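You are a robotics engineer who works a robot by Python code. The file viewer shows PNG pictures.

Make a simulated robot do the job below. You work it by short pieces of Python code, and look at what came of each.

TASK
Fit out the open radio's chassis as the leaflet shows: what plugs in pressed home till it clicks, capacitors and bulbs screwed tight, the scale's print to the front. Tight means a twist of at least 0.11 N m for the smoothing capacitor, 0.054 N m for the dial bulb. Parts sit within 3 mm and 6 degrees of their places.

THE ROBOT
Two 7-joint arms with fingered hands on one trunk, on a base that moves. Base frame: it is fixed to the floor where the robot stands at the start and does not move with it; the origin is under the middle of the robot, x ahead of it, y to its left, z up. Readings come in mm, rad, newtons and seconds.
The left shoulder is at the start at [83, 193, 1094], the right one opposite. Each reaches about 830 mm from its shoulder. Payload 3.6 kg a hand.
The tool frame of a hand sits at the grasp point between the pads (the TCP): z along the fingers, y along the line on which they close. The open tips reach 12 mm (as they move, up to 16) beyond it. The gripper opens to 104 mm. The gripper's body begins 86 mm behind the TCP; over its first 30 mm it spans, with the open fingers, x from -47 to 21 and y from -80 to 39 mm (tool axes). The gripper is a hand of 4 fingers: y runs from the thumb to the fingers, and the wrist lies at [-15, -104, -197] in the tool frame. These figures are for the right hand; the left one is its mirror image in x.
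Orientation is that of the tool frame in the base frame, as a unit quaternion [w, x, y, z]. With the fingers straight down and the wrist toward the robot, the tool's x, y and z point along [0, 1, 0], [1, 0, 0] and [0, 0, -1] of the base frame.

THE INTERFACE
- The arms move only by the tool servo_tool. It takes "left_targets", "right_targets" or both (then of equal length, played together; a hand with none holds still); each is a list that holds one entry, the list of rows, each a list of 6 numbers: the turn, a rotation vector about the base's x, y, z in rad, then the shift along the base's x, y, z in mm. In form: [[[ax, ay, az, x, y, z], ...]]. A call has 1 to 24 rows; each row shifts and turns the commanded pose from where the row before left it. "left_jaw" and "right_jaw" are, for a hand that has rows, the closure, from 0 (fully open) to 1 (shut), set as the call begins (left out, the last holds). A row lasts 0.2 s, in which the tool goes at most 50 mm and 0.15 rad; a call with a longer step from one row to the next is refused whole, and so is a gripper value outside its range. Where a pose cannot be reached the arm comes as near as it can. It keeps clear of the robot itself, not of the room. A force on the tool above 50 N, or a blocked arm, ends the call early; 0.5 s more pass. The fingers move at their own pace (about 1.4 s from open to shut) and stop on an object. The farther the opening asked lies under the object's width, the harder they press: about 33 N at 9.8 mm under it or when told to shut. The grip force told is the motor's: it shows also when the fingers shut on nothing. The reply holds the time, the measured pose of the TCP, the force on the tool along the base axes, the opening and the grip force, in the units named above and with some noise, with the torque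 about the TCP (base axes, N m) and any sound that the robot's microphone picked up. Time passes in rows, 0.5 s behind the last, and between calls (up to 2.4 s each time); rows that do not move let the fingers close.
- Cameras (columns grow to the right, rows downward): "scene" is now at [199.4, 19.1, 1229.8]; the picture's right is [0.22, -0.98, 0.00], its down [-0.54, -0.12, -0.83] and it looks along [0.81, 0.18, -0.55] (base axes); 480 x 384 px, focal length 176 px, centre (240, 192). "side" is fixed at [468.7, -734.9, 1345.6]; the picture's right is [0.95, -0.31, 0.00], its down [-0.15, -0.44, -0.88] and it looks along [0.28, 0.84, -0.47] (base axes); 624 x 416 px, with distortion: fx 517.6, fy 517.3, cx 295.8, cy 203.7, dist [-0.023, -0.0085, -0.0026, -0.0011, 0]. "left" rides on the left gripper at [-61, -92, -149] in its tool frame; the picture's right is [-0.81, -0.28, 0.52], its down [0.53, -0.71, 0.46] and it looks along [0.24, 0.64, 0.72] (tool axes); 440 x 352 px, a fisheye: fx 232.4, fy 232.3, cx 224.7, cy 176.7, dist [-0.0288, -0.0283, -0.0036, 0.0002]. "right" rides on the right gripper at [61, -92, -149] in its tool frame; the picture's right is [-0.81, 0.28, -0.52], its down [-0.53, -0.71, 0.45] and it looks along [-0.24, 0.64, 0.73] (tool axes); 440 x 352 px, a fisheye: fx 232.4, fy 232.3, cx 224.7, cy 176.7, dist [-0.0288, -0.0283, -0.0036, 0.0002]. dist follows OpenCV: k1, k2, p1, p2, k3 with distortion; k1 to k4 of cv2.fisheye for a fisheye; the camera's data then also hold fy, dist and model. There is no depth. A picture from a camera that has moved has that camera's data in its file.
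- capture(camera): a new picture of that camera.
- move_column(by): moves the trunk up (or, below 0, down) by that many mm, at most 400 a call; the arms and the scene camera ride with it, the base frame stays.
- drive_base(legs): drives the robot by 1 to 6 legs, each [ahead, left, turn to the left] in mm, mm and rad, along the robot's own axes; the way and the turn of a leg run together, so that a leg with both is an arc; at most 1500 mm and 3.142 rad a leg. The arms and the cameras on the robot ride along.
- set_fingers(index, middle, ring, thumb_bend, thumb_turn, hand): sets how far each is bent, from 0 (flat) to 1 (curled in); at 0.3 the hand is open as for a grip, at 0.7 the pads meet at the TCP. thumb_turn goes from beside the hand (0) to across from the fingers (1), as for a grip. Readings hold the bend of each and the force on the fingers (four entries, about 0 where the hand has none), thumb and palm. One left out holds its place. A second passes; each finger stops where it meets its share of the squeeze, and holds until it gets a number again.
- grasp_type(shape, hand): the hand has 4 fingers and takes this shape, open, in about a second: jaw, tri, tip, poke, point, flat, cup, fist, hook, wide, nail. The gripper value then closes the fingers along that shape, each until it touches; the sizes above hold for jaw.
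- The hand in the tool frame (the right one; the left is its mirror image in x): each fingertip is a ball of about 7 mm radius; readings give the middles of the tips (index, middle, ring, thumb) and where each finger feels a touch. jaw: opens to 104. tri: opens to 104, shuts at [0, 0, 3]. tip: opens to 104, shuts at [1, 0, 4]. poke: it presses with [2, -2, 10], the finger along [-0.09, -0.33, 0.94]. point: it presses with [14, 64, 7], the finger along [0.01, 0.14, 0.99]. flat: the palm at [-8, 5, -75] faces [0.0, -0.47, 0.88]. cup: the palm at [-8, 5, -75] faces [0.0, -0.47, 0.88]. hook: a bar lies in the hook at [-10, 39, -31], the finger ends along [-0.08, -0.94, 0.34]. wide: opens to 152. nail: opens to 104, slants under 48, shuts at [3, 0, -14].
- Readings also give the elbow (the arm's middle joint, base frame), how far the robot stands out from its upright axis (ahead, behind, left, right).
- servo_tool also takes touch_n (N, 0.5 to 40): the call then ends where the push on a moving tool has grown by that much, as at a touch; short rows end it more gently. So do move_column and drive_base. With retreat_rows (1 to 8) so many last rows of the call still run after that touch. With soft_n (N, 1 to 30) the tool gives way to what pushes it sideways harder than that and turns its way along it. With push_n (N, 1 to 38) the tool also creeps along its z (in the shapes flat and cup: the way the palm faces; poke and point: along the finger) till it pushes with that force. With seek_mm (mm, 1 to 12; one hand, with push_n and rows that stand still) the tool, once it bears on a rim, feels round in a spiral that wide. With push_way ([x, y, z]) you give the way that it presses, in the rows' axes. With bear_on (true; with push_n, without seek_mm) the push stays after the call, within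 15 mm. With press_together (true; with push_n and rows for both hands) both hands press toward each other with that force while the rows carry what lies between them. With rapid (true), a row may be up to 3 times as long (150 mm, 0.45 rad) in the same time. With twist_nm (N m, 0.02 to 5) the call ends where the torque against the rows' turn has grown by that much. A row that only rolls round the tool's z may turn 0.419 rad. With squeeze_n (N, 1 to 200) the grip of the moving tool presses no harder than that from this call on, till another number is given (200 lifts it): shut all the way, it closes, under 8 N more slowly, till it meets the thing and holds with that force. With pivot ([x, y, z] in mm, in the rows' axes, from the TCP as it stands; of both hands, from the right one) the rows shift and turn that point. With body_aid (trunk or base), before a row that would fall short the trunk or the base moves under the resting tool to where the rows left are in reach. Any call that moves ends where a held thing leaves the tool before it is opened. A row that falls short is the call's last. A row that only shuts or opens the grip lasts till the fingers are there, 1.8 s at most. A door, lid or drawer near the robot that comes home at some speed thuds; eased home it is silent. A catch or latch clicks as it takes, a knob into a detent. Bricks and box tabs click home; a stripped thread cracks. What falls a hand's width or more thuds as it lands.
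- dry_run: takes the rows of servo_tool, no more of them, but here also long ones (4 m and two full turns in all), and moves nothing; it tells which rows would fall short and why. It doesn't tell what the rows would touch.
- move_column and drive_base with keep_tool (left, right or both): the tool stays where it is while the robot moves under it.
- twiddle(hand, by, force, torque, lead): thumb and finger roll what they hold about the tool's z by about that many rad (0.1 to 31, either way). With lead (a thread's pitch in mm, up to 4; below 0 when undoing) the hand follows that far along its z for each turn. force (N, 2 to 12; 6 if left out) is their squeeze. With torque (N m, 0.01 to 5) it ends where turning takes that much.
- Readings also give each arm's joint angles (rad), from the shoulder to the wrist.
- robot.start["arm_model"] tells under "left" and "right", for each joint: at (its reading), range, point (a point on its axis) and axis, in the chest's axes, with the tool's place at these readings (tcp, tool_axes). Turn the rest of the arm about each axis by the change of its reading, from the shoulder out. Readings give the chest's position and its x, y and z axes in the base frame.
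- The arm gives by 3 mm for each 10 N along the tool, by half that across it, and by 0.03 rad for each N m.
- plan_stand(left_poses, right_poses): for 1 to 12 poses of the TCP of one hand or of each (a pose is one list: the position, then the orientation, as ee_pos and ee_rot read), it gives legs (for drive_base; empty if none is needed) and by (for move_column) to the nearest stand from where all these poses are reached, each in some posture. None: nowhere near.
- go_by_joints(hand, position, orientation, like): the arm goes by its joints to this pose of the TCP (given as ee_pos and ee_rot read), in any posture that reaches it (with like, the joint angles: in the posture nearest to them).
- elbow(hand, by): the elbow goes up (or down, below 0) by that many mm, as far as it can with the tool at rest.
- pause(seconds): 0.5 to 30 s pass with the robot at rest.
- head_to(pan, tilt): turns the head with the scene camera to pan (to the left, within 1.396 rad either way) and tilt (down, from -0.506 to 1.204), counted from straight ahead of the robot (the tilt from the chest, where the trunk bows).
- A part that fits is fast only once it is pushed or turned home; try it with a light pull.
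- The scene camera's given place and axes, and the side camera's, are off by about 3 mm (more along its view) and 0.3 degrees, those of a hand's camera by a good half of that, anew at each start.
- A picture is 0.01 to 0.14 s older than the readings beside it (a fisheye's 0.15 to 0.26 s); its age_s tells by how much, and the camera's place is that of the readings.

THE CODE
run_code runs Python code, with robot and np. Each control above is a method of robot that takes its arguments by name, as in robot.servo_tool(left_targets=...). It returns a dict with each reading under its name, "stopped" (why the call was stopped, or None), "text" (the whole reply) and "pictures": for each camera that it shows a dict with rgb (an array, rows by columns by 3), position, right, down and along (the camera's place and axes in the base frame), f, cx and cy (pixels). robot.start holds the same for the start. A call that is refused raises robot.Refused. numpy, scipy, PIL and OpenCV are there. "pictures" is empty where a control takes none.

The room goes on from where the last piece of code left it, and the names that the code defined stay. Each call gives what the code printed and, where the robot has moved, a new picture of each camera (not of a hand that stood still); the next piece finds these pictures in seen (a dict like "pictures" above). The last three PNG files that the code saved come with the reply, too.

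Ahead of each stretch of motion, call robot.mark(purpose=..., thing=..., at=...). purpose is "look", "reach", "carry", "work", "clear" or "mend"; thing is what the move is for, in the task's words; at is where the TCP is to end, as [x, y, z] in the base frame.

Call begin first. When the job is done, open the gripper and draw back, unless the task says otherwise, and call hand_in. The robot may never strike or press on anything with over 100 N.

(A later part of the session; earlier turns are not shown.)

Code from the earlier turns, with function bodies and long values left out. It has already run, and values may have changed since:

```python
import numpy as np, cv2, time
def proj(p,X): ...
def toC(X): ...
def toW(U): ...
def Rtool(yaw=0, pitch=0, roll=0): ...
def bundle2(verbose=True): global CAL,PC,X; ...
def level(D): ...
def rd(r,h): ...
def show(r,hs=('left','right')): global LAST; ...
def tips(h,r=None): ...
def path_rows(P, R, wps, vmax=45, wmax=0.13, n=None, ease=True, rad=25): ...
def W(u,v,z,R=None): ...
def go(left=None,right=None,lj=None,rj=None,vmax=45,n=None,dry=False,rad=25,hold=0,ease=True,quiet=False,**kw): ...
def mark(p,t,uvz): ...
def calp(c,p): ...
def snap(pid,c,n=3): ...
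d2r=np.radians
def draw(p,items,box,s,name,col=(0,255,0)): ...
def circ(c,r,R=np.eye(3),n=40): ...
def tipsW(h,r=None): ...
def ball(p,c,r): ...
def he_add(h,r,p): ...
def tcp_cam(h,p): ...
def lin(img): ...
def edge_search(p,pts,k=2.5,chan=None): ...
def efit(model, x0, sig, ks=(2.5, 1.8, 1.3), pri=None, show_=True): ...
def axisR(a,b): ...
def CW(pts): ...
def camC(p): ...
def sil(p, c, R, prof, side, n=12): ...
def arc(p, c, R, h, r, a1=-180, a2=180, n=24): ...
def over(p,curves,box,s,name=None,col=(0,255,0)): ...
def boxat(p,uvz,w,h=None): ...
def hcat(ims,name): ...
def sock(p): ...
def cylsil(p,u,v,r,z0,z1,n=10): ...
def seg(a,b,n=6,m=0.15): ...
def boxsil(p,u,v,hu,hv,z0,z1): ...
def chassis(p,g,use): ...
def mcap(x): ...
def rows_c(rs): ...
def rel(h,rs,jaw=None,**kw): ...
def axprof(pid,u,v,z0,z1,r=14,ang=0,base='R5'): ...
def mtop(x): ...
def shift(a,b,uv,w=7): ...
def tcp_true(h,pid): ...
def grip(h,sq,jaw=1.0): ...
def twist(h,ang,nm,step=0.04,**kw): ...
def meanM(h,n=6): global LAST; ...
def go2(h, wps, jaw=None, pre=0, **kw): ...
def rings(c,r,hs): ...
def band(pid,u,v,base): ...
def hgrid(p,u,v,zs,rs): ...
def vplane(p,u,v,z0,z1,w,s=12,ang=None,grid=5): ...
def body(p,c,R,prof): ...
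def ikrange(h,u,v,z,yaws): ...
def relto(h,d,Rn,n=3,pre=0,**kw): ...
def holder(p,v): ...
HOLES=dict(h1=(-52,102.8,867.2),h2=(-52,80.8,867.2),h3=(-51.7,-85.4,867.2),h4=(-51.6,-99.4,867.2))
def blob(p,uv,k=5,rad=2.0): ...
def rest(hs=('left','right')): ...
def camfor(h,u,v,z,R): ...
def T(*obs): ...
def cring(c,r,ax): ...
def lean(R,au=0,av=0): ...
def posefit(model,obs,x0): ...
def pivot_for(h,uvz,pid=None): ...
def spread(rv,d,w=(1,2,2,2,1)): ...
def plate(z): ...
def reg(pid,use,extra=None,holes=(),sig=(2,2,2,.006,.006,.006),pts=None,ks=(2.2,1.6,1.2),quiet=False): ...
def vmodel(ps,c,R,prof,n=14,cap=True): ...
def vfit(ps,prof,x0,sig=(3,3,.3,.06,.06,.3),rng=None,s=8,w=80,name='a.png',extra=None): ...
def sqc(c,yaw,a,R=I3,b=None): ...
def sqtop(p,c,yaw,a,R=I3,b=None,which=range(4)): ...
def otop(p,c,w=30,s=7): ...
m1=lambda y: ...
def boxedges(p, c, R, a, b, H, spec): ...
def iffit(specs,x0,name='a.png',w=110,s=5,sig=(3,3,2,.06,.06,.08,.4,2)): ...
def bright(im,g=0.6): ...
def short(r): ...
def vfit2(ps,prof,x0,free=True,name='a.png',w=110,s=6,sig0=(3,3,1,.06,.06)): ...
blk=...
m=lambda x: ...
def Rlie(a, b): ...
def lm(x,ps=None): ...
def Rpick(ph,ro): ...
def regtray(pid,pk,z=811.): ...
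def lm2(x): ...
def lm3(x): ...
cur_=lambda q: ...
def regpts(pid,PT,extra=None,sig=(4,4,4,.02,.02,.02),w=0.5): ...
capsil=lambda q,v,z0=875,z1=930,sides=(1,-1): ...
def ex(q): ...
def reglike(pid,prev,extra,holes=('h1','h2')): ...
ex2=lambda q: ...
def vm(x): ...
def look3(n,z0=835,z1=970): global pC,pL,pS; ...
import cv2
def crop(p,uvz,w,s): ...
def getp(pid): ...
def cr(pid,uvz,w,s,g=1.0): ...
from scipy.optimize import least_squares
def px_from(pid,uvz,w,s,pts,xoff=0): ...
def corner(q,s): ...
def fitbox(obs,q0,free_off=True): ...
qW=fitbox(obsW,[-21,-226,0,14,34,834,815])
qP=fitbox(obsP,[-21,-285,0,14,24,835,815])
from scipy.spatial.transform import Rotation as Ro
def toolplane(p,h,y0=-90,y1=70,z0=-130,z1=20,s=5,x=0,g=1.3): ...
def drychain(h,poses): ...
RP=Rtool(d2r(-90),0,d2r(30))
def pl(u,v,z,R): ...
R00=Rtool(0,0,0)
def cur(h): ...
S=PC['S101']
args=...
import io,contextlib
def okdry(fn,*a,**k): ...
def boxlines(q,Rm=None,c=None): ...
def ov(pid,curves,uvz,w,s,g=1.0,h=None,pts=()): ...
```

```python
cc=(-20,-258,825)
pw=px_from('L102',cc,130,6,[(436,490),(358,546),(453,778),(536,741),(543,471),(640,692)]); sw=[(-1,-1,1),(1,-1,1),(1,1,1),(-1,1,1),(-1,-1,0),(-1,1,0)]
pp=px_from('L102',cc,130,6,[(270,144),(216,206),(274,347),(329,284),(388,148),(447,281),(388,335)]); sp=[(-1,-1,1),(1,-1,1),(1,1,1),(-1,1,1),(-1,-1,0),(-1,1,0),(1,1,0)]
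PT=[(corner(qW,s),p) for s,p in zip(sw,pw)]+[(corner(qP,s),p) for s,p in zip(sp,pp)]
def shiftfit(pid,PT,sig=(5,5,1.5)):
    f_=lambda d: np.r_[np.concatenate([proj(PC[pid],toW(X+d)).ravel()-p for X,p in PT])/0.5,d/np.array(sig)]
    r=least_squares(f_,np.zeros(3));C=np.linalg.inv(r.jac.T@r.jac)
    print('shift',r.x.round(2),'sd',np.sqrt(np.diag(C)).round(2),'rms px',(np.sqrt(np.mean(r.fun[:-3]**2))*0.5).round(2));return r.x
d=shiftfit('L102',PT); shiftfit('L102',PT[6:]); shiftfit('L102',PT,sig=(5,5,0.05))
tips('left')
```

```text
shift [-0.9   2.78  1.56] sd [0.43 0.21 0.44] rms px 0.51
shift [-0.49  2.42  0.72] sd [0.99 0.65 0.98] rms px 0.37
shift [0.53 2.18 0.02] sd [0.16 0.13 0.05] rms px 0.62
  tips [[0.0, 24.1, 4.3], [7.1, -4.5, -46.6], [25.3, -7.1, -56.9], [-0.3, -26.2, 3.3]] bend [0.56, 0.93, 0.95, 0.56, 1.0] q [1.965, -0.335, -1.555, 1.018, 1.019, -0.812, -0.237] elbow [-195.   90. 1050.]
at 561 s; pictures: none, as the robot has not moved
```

```python
mark('reach','purple block',(-21.9,-284.7,833))
r=rel('left',[(-0.4,2.2,-6),(-0.2,0.8,-9),(0,0,-7),(0,0,-3),(0,0,0),(0,0,0),(0,0,0)])
snap('L103','left')
cc=(-20,-270,825)
qP2=qP+np.array([d[0],d[1],0,0,0,d[2],d[2]]);qW2=qW+np.array([d[0],d[1],0,0,0,d[2],d[2]])
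hcat([ov('L103',[],cc,130,6),ov('L103',boxlines(qP2)+boxlines(qW2),cc,130,6)],'a.png')
```

```text
t 562.3 stopped: None left joints allow a turn about the tool's z of: [0.175, -0.873]
  l uvz [ -21.2 -284.8  833.7] rot [ 23.5 -23.4 -87.8] F [-0.4  0.3 -0.3] M [-0.009  0.004  0.   ] w 36.4 g 0.0 ff [0.1, 0.1, 0.0, 0.0, 0.0, 0.0]
   meanF [-0.02 -0.33 -0.07]
at 562 s; pictures: scene, left, side, a.png
```

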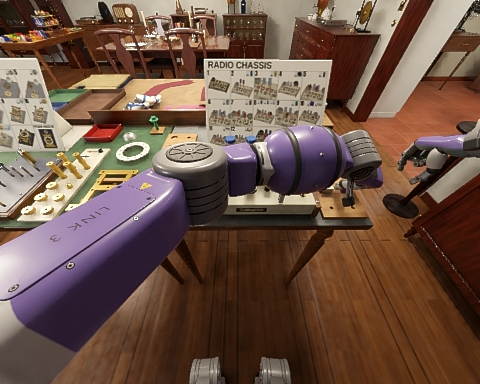

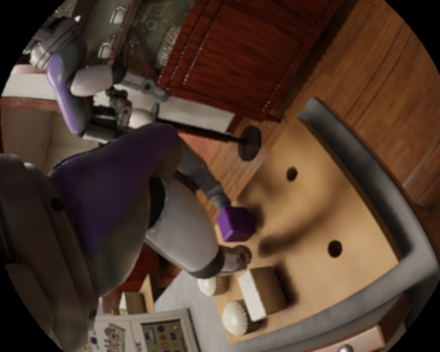

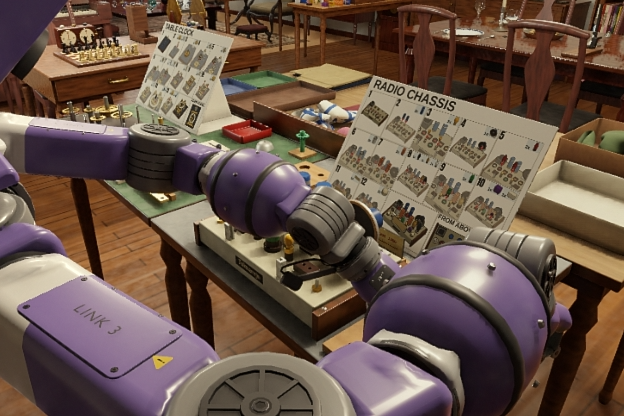

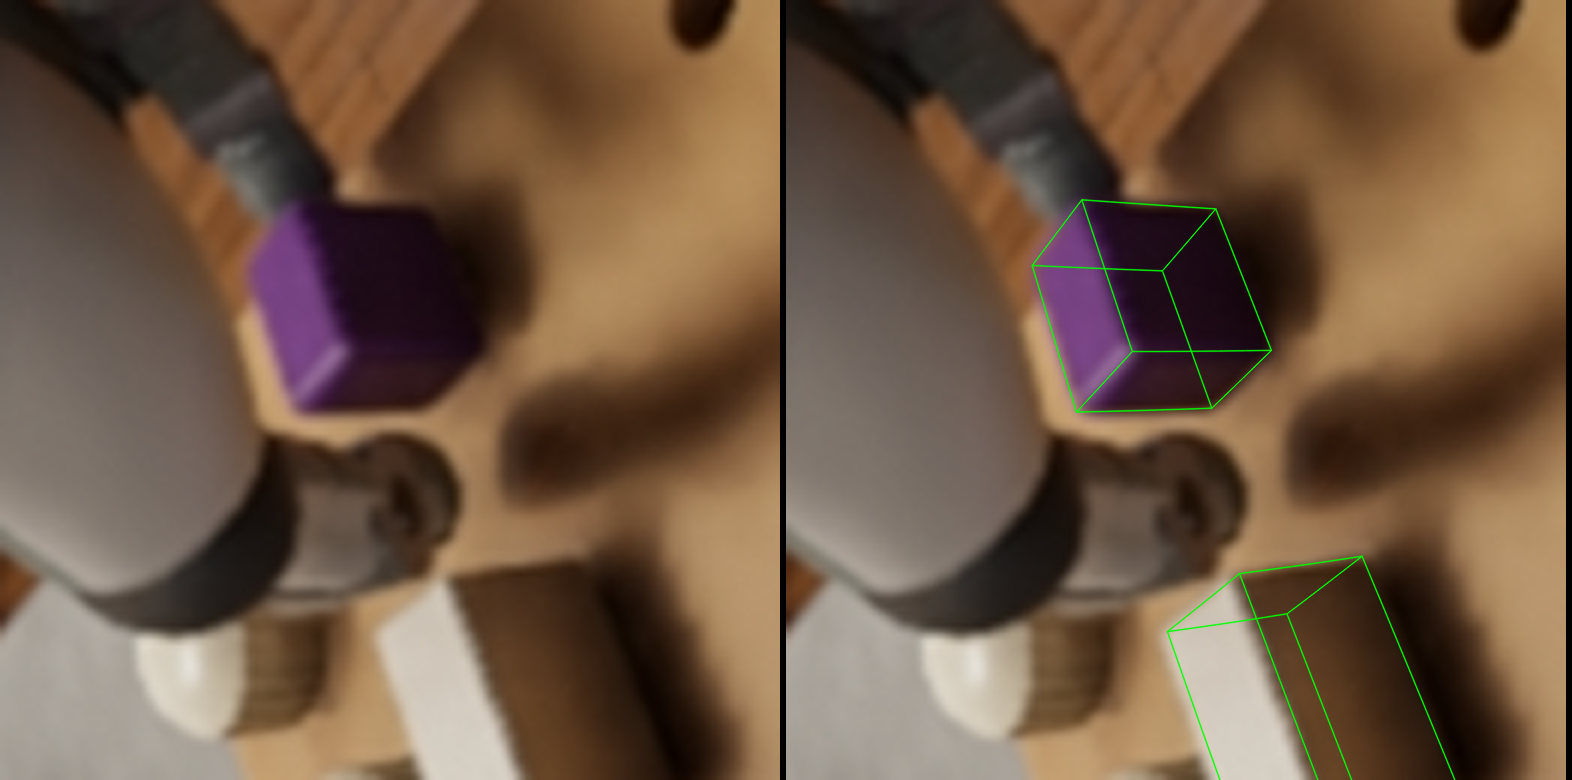

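```python
mark('reach','purple block',(-21.4,-284.4,833.5))
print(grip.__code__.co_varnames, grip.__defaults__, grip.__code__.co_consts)
r=grip('left',15)
tips('left')
snap('L104','left')
hcat([ov('L104',[],cc,130,6),ov('L104',boxlines(qP2)+boxlines(qW2),cc,130,6)],'a.png')
```

```text
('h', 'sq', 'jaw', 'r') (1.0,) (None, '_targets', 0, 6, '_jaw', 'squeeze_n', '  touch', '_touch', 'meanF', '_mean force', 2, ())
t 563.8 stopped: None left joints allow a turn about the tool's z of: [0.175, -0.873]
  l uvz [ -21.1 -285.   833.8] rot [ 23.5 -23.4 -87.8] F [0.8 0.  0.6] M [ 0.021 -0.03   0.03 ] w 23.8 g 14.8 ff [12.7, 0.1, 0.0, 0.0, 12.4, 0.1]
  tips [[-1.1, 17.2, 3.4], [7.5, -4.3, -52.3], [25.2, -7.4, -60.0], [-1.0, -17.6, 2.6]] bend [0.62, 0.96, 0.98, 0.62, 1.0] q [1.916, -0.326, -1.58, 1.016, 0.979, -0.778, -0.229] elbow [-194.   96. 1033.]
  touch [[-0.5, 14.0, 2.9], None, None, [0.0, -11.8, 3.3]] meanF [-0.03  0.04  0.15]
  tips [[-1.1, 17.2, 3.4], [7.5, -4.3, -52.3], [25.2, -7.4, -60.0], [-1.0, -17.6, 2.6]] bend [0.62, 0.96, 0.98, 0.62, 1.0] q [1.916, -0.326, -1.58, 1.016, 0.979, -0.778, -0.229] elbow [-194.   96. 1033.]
at 564 s; pictures: scene, left, side, a.png
```

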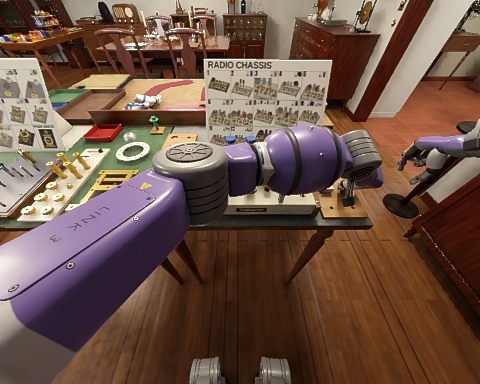

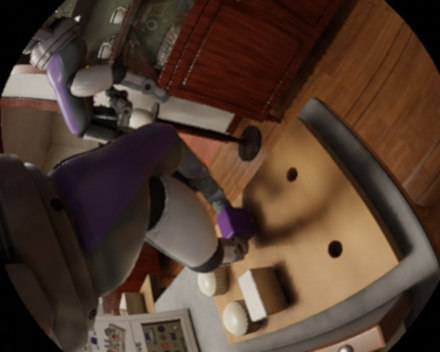

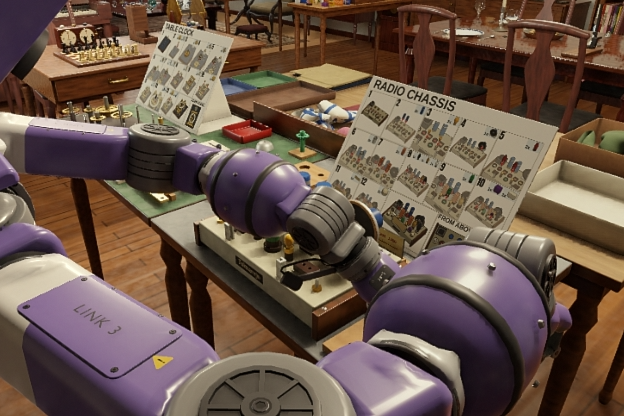

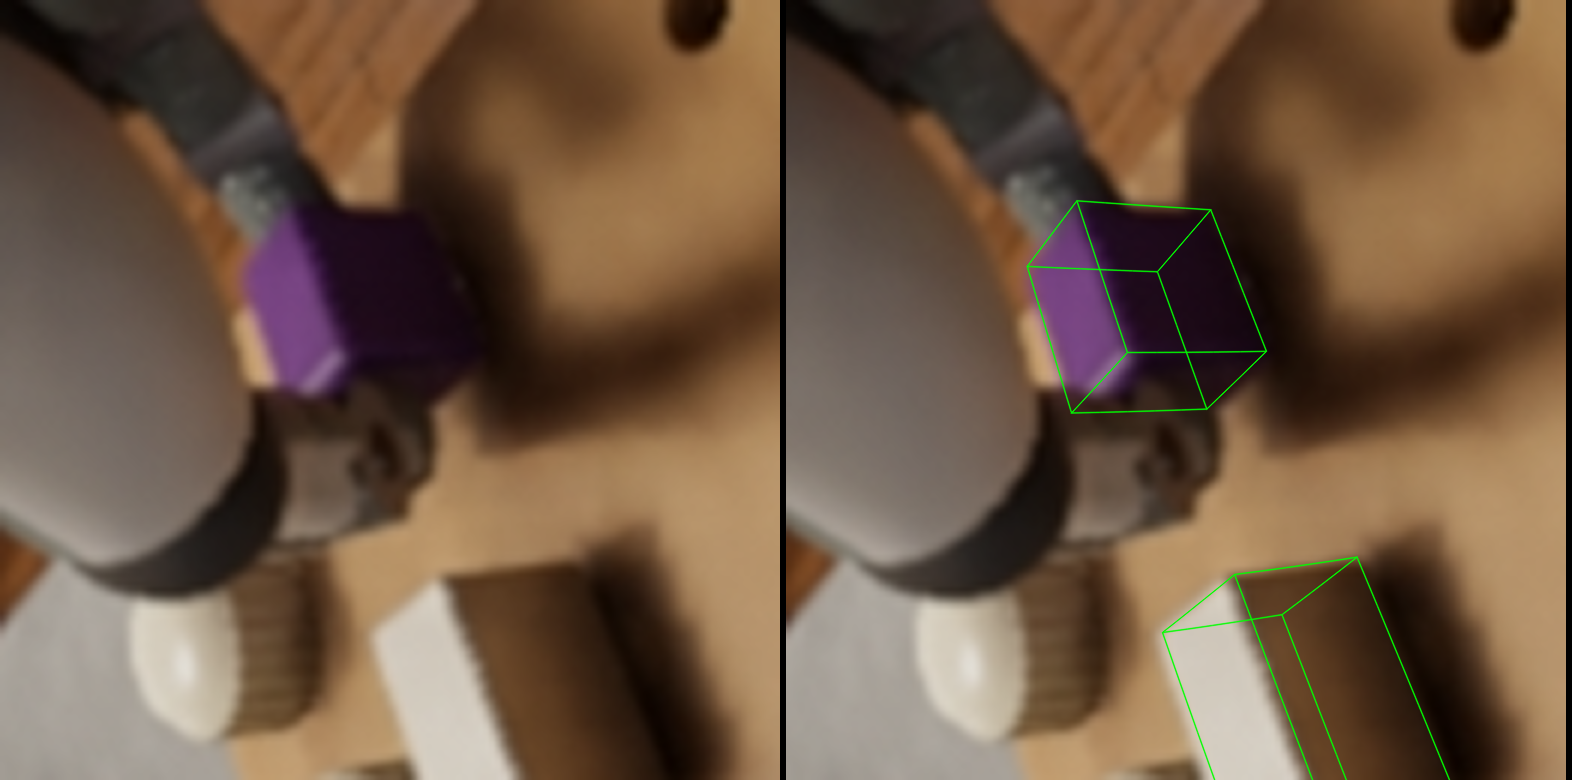

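```python
mark('carry','purple block',(-53.5,-92.4,910))
r=rel('left',[(0,0,1.5),(0,0,3),(0,0,5),(0,0,8)])
F=np.array(r['left_ft_force']);print(F,r['left_width'])
if np.linalg.norm(F)<3 and r['left_width']>21 and not r['stopped']:
    wps=[W(-22,-284,880,RP),W(-52,-215,925,RP),W(-54,-105,928,RP),W(-53.5,-92.4,910,RP)]
    if okdry(go2,'left',wps):
        r=go2('left',wps,vmax=35,hold=3)
        for pid,c in (('L105','left'),('S105','side'),('C105','scene')): snap(pid,c)
        cc=(-52,-92,885)
        hcat([ov('L105',[],cc,130,6,1.3),ov('S105',[],cc,100,8,1.3)[:780]],'a.png')
```

```text
t 565.0 stopped: None left joints allow a turn about the tool's z of: [0.175, -0.873]
  l uvz [ -21.6 -283.5  851.6] rot [ 23.5 -23.4 -87.8] F [-0.2  0.4 -0.7] M [-0.006  0.013  0.01 ] w 24.0 g 15.0 ff [12.5, 0.1, 0.0, 0.0, 12.4, 0.1]
[-0.3  0.3 -0.7] 24.0
t 567.5 stopped: None left joints allow a turn about the tool's z of: [2.443, -1.745]
  l uvz [-52.6 -92.1 908.2] rot [ 23.7 -23.7 -87.7] F [ 0.7 -0.2  0.4] M [-0.002 -0.032 -0.01 ] w 24.3 g 15.2 ff [13.2, 0.0, 0.1, 0.0, 13.1, 0.1]
at 568 s; pictures: scene, left, side, a.png
```

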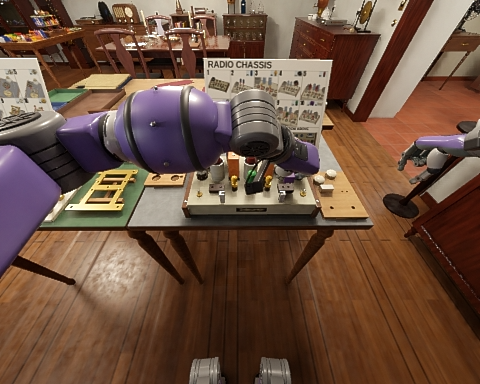

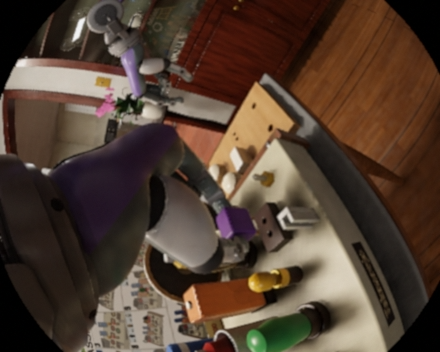

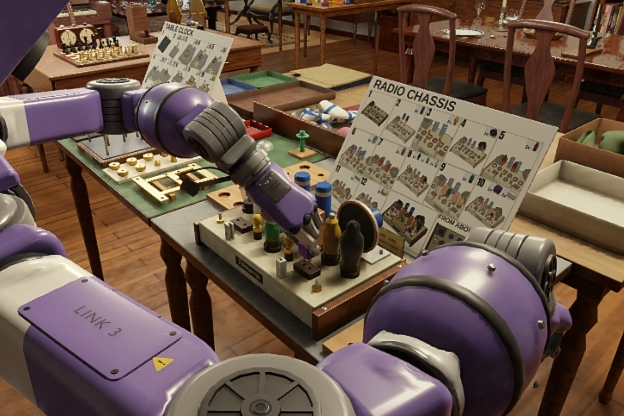

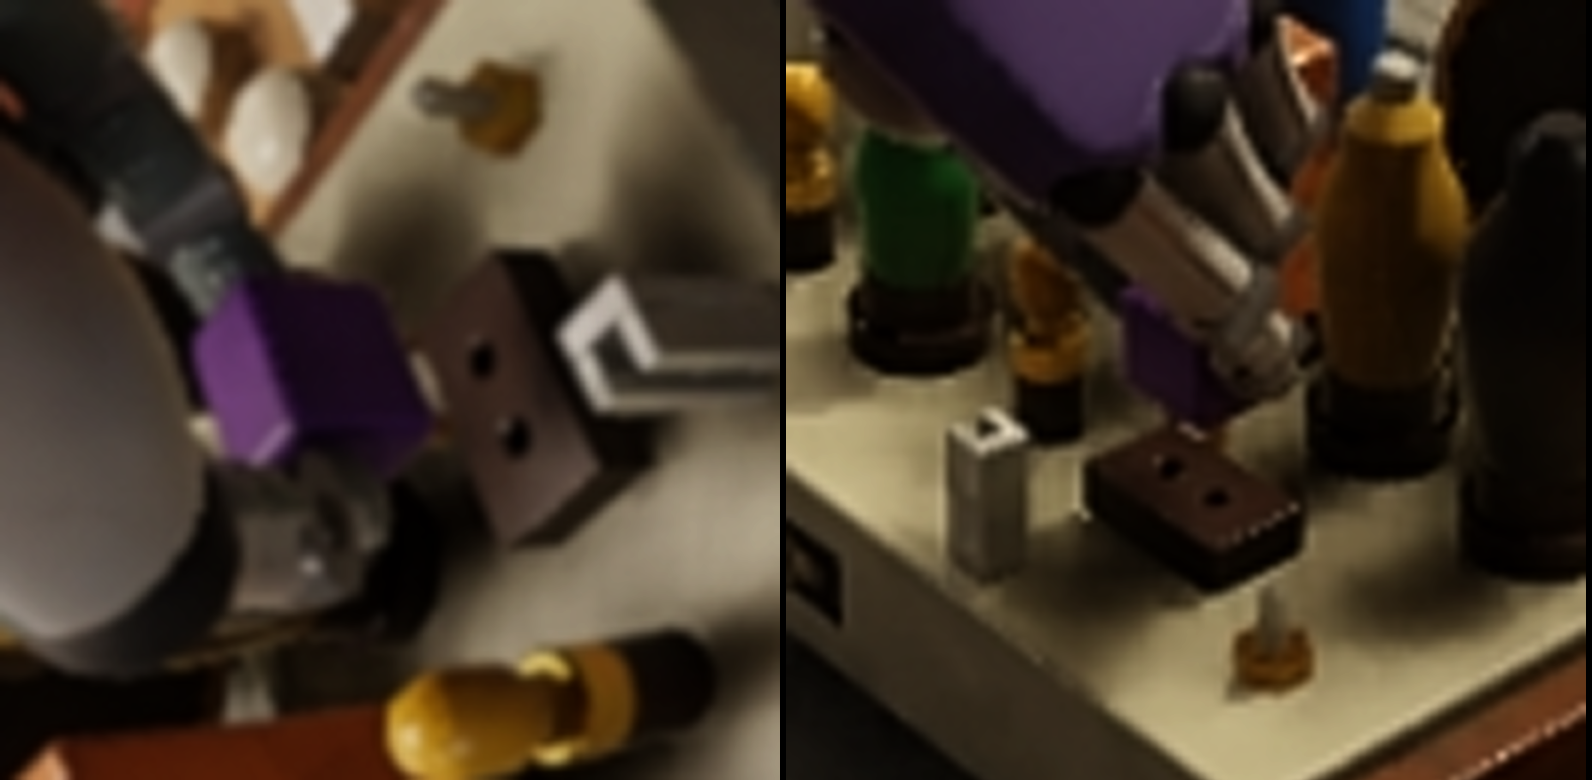

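```python
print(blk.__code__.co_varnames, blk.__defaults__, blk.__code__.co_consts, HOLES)
cc=(-52,-92,878)
hcat([ov('L105',[],cc,76,10,2.2),ov('S105',[],cc,54,14,2.2)],'a.png')
print(boxat(PC['L105'],cc,76),boxat(PC['S105'],cc,54))
```

```text
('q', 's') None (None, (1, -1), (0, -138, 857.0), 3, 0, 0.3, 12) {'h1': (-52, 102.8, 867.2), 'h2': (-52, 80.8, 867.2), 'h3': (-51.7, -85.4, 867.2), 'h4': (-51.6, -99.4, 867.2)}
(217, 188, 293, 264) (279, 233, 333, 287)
at 568 s; pictures: a.png
```

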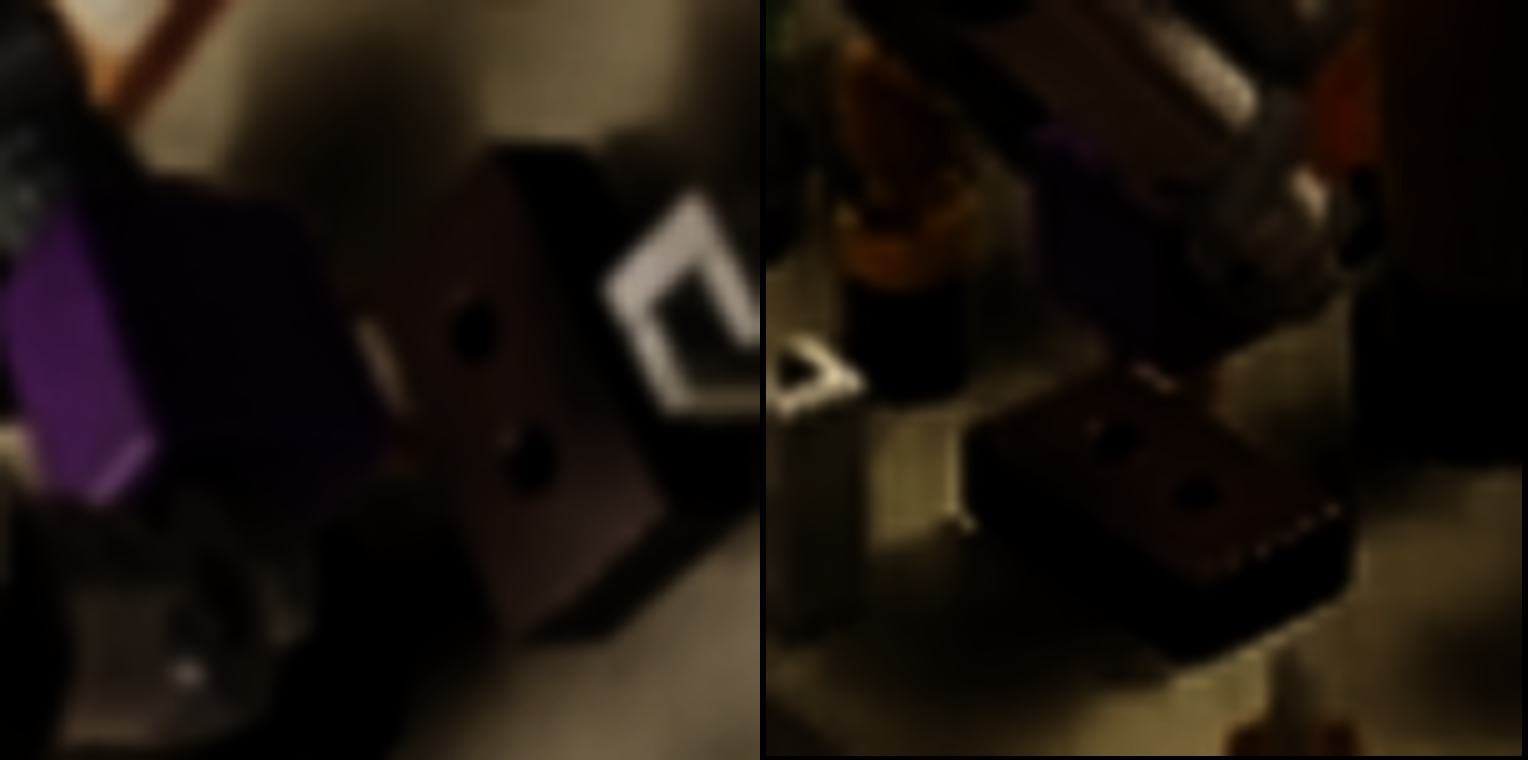

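```python
snap('L105','left',8);snap('S105','side',8)
hcat([ov('L105',[],cc,76,10,0.55),ov('S105',[],cc,54,14,0.55)],'a.png')
print(boxat(PC['L105'],cc,76),boxat(PC['S105'],cc,54))
```

```text
(217, 188, 293, 264) (279, 233, 333, 287)
at 568 s; pictures: a.png
```

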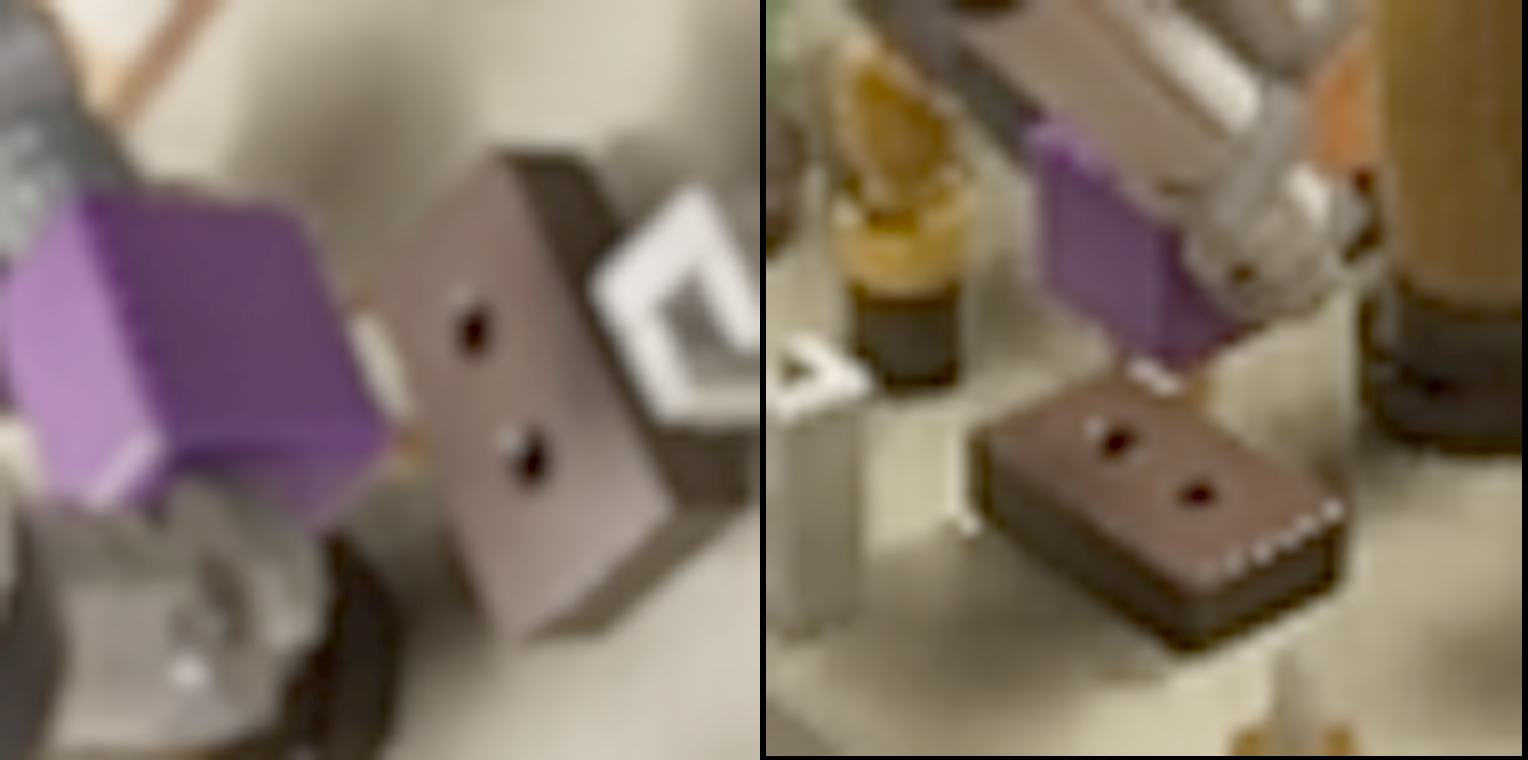

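```python
def pxs(box,s,pts,xo=0): return [np.array([(x-xo+0.5)/s-0.5+box[0],(y+0.5)/s-0.5+box[1]]) for x,y in pts]
def blockfit(views,dims,half,sc,x0,pinL=8.0,sab=(26,38),pinsd=3):
    # views: pid -> dict(sock=[(key,px)],blk=[(key,px)])
    pids=list(views)
    def sp(key,ab):
        if key[0]=='h': return np.array([sc[0],sc[1]+key[1]*half,867.2])
        return np.array([sc[0]+key[0]*ab[0]/2,sc[1]+key[1]*ab[1]/2,867.2])
    def bp(key,x):
        Rm=Ro.from_rotvec(x[3:6]).as_matrix()
        l=np.array([0,key[1]*half,-x[6]]) if key[0]=='p' else np.array([key[0]*dims[0]/2,key[1]*dims[1]/2,key[2]*dims[2]])
        return x[:3]+Rm@l
    def res(x):
        o=[(x[6]-pinL)/pinsd,(x[7]-sab[0])/2,(x[8]-sab[1])/2]
        for i,pid in enumerate(pids):
            d=x[9+3*i:12+3*i];o+=list(d/3)
            for key,px in views[pid]['sock']: o+=list((proj(PC[pid],toW(sp(key,x[7:9])+d)).ravel()-px)/(0.35 if key[0]=='h' else 0.6))
            for key,px in views[pid]['blk']: o+=list((proj(PC[pid],toW(bp(key,x)+d)).ravel()-px)/0.6)
        return np.array(o)
    r=least_squares(res,np.r_[x0,0,0,0,pinL,sab,np.zeros(3*len(pids))]);x=r.x
    C=np.linalg.inv(r.jac.T@r.jac);sd=np.sqrt(np.diag(C))
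    print('bottom centre',x[:3].round(2),'+-',sd[:3].round(2),'rot deg',np.degrees(x[3:6]).round(1),'+-',np.degrees(sd[3:6]).round(1),'pin',x[6].round(1),'sock',x[7:9].round(1),'cam shifts',x[9:].round(1),'rms',np.sqrt(np.mean(r.fun**2)).round(2))
    for k in (1,-1): print(' pin',k,(bp(('p',k),x)-sp(('h',k),x[7:9])).round(2))
    return x,sp,bp
bL=(217,188);bS=(279,233)
V={'L105':dict(sock=list(zip([('h',-1),('h',1),(-1,-1),(-1,1),(1,1)],pxs(bL,10,[(473,327),(530,457),(497,156),(672,508),(505,640)]))),
   blk=list(zip([(-1,-1,1),(-1,1,1),(1,1,1),(-1,-1,0),(-1,1,0),(1,1,0),('p',-1),('p',1)],pxs(bL,10,[(80,192),(163,440),(92,512),(297,200),(393,438),(325,527),(372,298),(418,446)])))),
   'S105':dict(sock=list(zip([('h',1),('h',-1),(-1,1),(-1,-1),(1,-1)],pxs(bS,14,[(1115,441),(1196,494),(978,442),(1192,582),(1342,510)],766))),
   blk=list(zip([(-1,1,1),(-1,1,0),(-1,-1,0),('p',-1)],pxs(bS,14,[(1030,138),(1036,280),(1172,378),(1198,410)],766))))}
xP,sp_,bp_=blockfit(V,(15.5,23.5,22),7,(-51.65,-92.4),[-52,-92,888])
def drawfit(pid,i,x,half,dims,cc,w,s,g=0.55):
    d=x[9+3*i:12+3*i];cv=[]
    S8=[(a,b,t) for a in(-1,1) for b in(-1,1) for t in(0,1)]
    for j,s1 in enumerate(S8):
        for s2 in S8[j+1:]:
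            if sum(a!=b for a,b in zip(s1,s2))==1: cv.append(np.linspace(bp_(s1,x),bp_(s2,x),3)+d)
    k=[(-1,-1),(-1,1),(1,1),(1,-1),(-1,-1)]
    cv.append(np.array([sp_(a,x[7:9]) for a in k])+d)
    return ov(pid,cv,cc,w,s,g,pts=[bp_(('p',1),x)+d,bp_(('p',-1),x)+d,sp_(('h',1),x[7:9])+d,sp_(('h',-1),x[7:9])+d])
hcat([drawfit('L105',0,xP,7,None,cc,76,10),drawfit('S105',1,xP,7,None,cc,54,14)],'a.png')
```

```text
bottom centre [-53.65 -93.95 889.81] +- [0.47 0.35 0.52] rot deg [0.8 1.9 0.2] +- [0.8 1.1 1.2] pin 9.0 sock [23.6 38.6] cam shifts [ 2.8 -0.8 -4.8 -0.3  0.1 -0.6] rms 1.13
 pin 1 [-2.31 -1.42 13.74]
 pin -1 [-2.26 -1.42 13.54]
at 568 s; pictures: a.png
```

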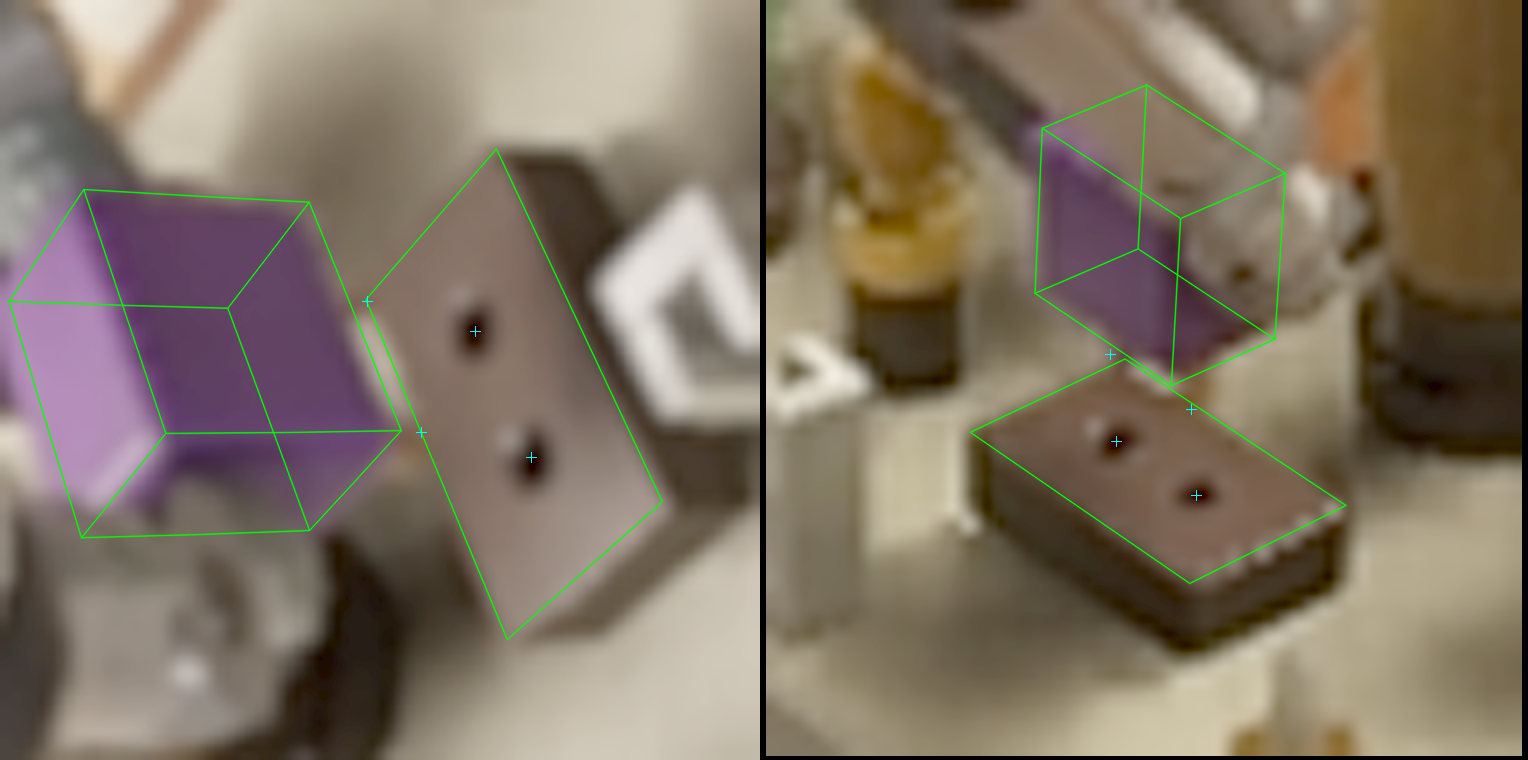

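```python
mark('carry','purple block',(-50.5,-90.9,897))
r=rel('left',[(1.2,0.7,-4),(0.9,0.5,-4.5),(0,0,-2.7),(0,0,0),(0,0,0),(0,0,0)])
snap('L106','left',8);snap('S106','side',8)
hcat([ov('L106',[],cc,76,10,0.55),ov('S106',[],cc,54,14,0.55)],'a.png')
print(boxat(PC['L106'],cc,76),boxat(PC['S106'],cc,54))
```

```text
t 568.8 stopped: None left joints allow a turn about the tool's z of: [2.443, -2.269]
  l uvz [-52.  -93.1 898. ] rot [ 23.7 -23.7 -87.7] F [ 0.1 -0.1 -0.8] M [-0.008  0.035  0.   ] w 24.4 g 15.7 ff [13.3, 0.0, 0.1, 0.1, 13.3, 0.1]
   meanF [-0.09 -0.08 -0.22]
(209, 185, 285, 261) (279, 233, 333, 287)
at 569 s; pictures: scene, left, side, a.png
```

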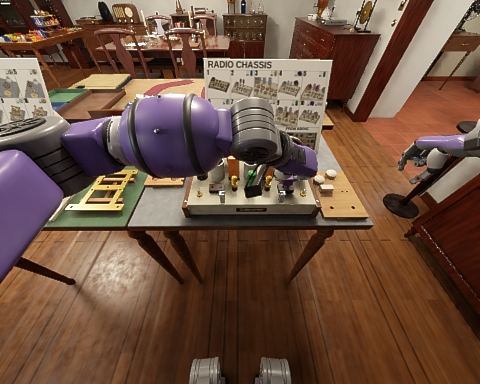

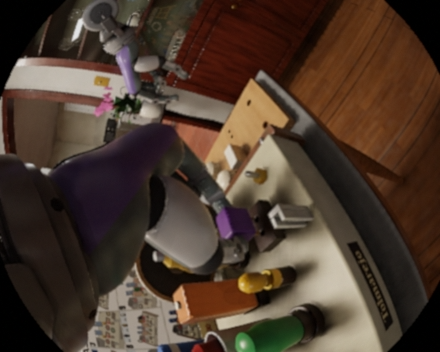

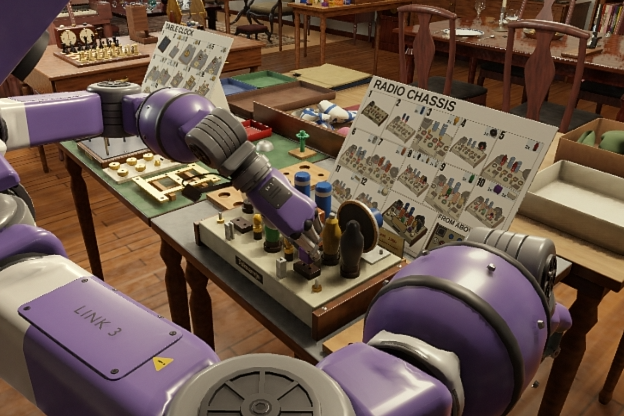

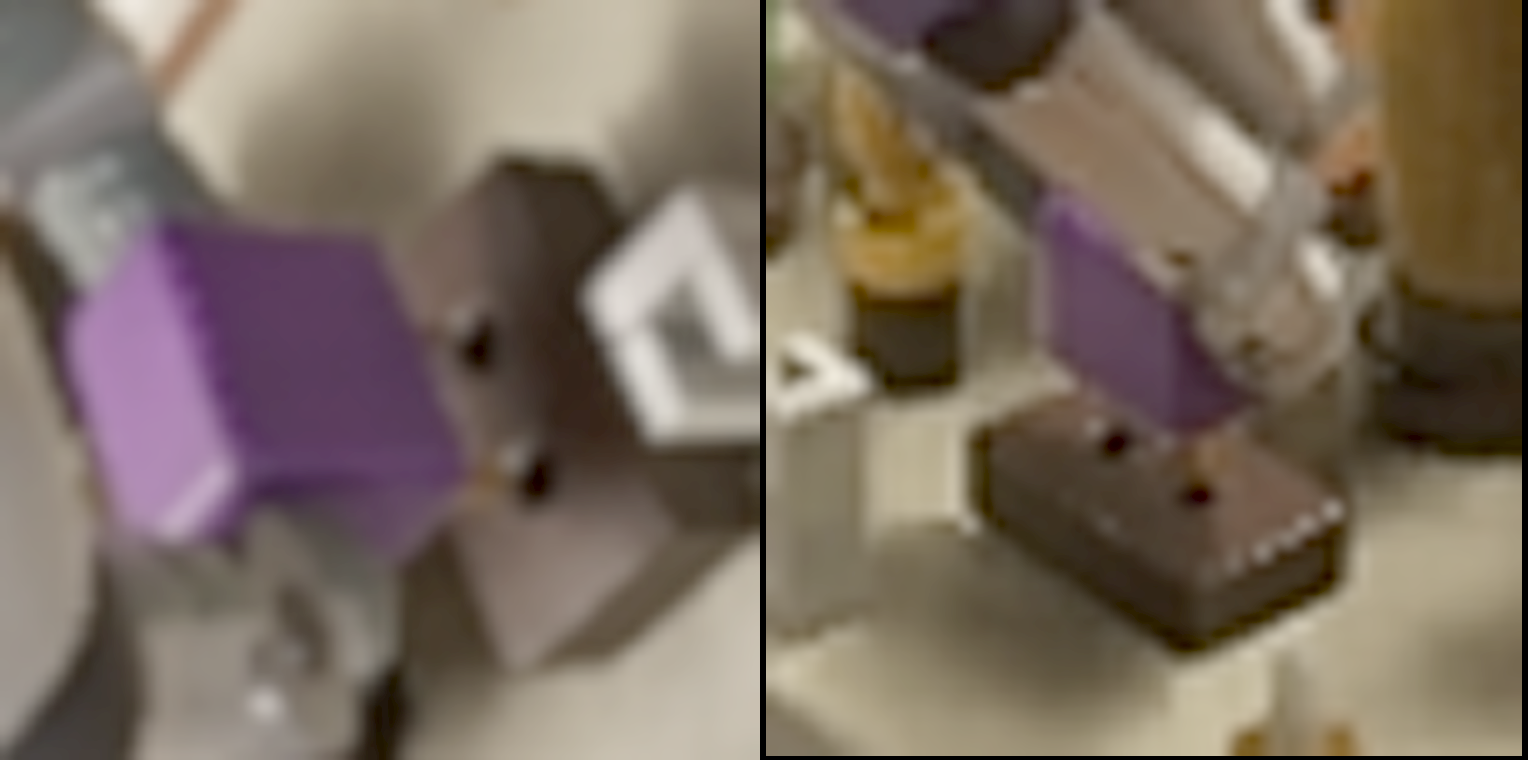

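```python
def chroma(pid,box,s):
    x0,y0,x1,y1=box
    im=PC[pid]['rgb'][y0:y1,x0:x1].astype(float)
    ye=(im[...,0]+im[...,1])/2-im[...,2]
    ye=np.clip((ye+5)*8,0,255).astype(np.uint8)
    a=cv2.resize(np.dstack([ye]*3),None,fx=s,fy=s,interpolation=cv2.INTER_CUBIC)
    b=bright(cv2.resize(PC[pid]['rgb'][y0:y1,x0:x1],None,fx=s,fy=s,interpolation=cv2.INTER_CUBIC),0.5)
    return np.vstack([a,b])
hcat([chroma('L106',(240,210,272,242),14),chroma('L105',(242,208,274,240),14),chroma('S106',(295,252,319,276),14*32/24)],'a.png')
bL=(209,185)
V={'L106':dict(sock=list(zip([('h',-1),('h',1),(-1,-1),(-1,1),(1,1)],pxs(bL,10,[(476,345),(533,476),(503,160),(680,528),(512,672)]))),
   blk=list(zip([(-1,-1,1),(-1,1,1),(1,1,1),(-1,-1,0),(-1,1,0),(1,1,0),('p',1)],pxs(bL,10,[(158,222),(241,470),(170,542),(375,230),(471,468),(403,557),(503,481)])))),
   'S106':dict(sock=list(zip([('h',1),('h',-1),(-1,1),(-1,-1),(1,-1)],pxs(bS,14,[(1113,441),(1196,493),(978,442),(1192,582),(1342,510)],766))),
   blk=list(zip([(-1,1,1),(-1,1,0),(-1,-1,0),('p',-1)],pxs(bS,14,[(1040,205),(1046,348),(1180,445),(1203,474)],766))))}
xP,sp_,bp_=blockfit(V,(15.5,23.5,22),7,(-51.65,-92.4),[-52,-92,878])
hcat([drawfit('L106',0,xP,7,None,cc,76,10),drawfit('S106',1,xP,7,None,cc,54,14)],'b.png')
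```

```text
bottom centre [-51.89 -93.54 880.  ] +- [0.48 0.37 0.5 ] rot deg [1.3 1.5 1.1] +- [0.9 1.1 1.3] pin 9.2 sock [24. 39.] cam shifts [ 2.7  0.2 -4.5 -0.2  0.4 -0.7] rms 1.16
 pin 1 [-0.61 -0.93  3.73]
 pin -1 [-0.35 -0.93  3.41]
at 569 s; pictures: a.png, b.png
```

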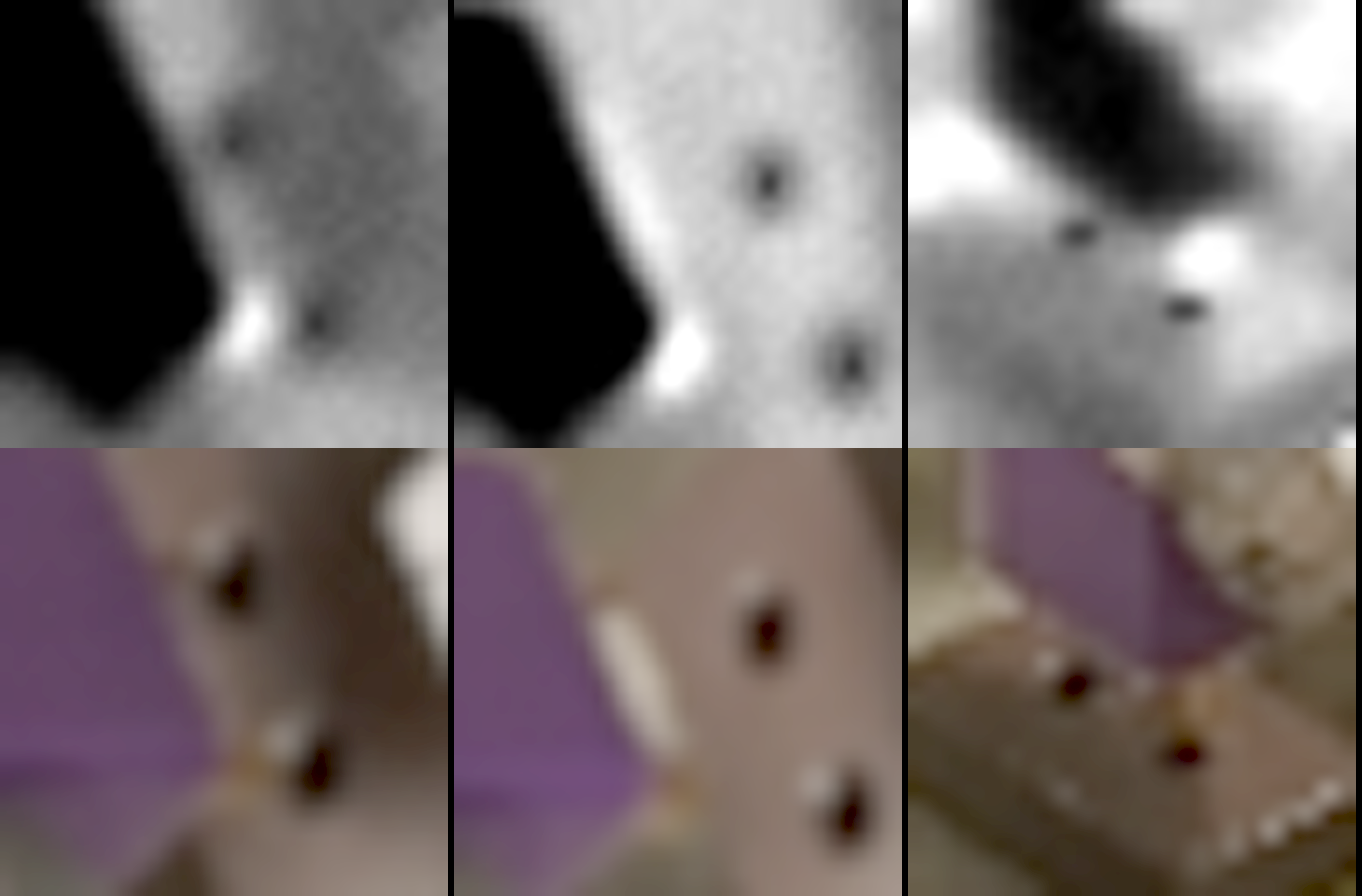

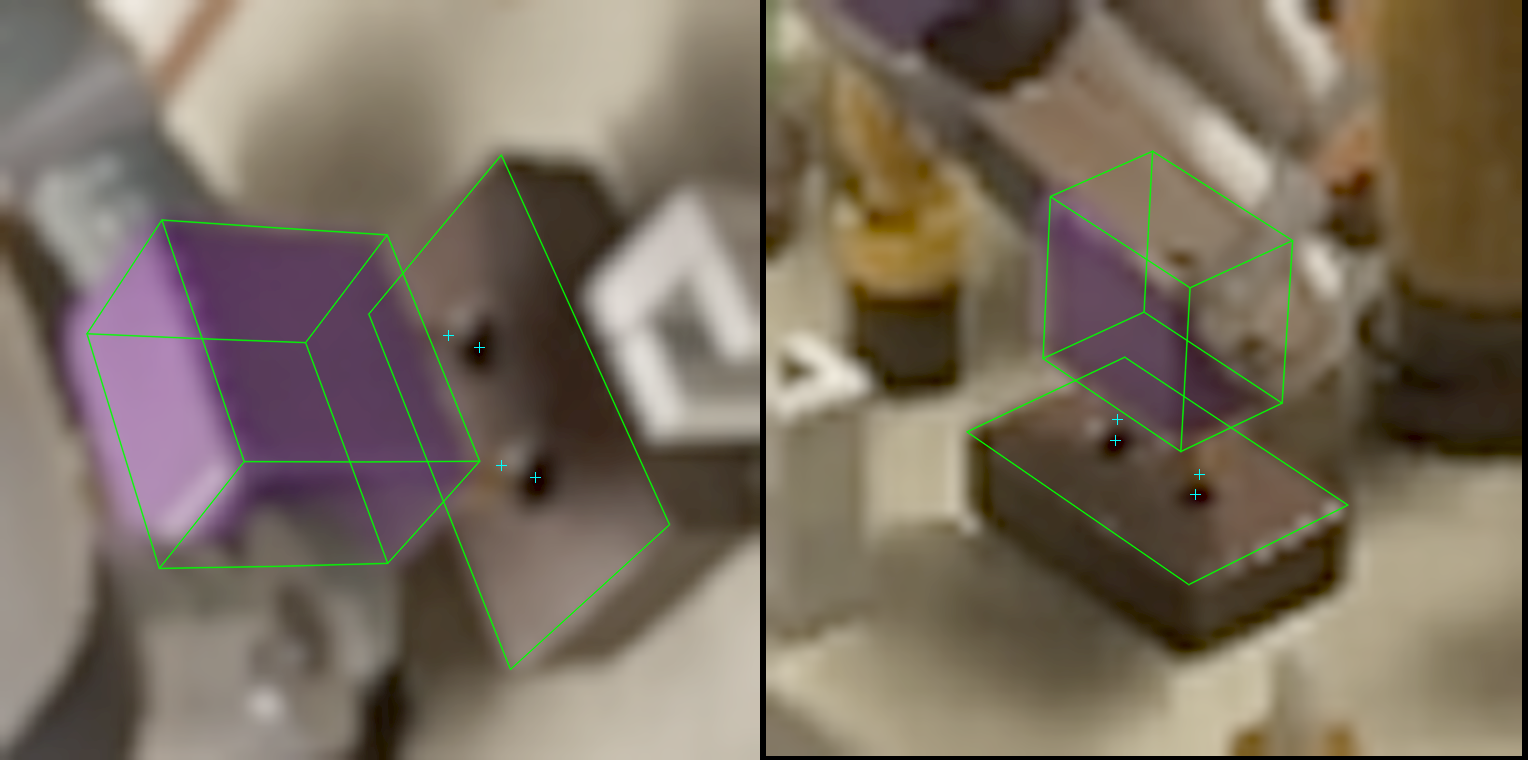

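```python
mark('work','purple block',(-51.6,-92.4,885.5))
r=rel('left',[(0.4,0.7,-1)]+[(0,0,-1.6)]*10,touch_n=5)
print([l for l in r['text'].split('\n') if 'heard' in l])
snap('L107','left',5);snap('S107','side',5)
hcat([ov('L107',[],cc,76,10,0.55),ov('S107',[],cc,54,14,0.55)],'a.png')
```

```text
t 570.5 stopped: stopped in row 6 (left hand): the force on the tool changed by as much as was asked; the commanded pose now lies on the row's line, as far along as the tool got left joints allow a turn about the tool's z of: [2.443, -2.269] | stopped in row 6 (left hand): the force on the tool changed by as much as was asked; the commanded pose now lies on the row's line, as far along as the tool got
  l uvz [-49.7 -90.5 895.4] rot [ 23.6 -23.8 -87.7] F [-0.1  0.5  1.2] M [-0.015  0.017  0.02 ] w 24.4 g 14.7 ff [13.2, 0.0, 0.0, 0.1, 13.3, 0.0]
[]
at 571 s; pictures: scene, left, side, a.png
```

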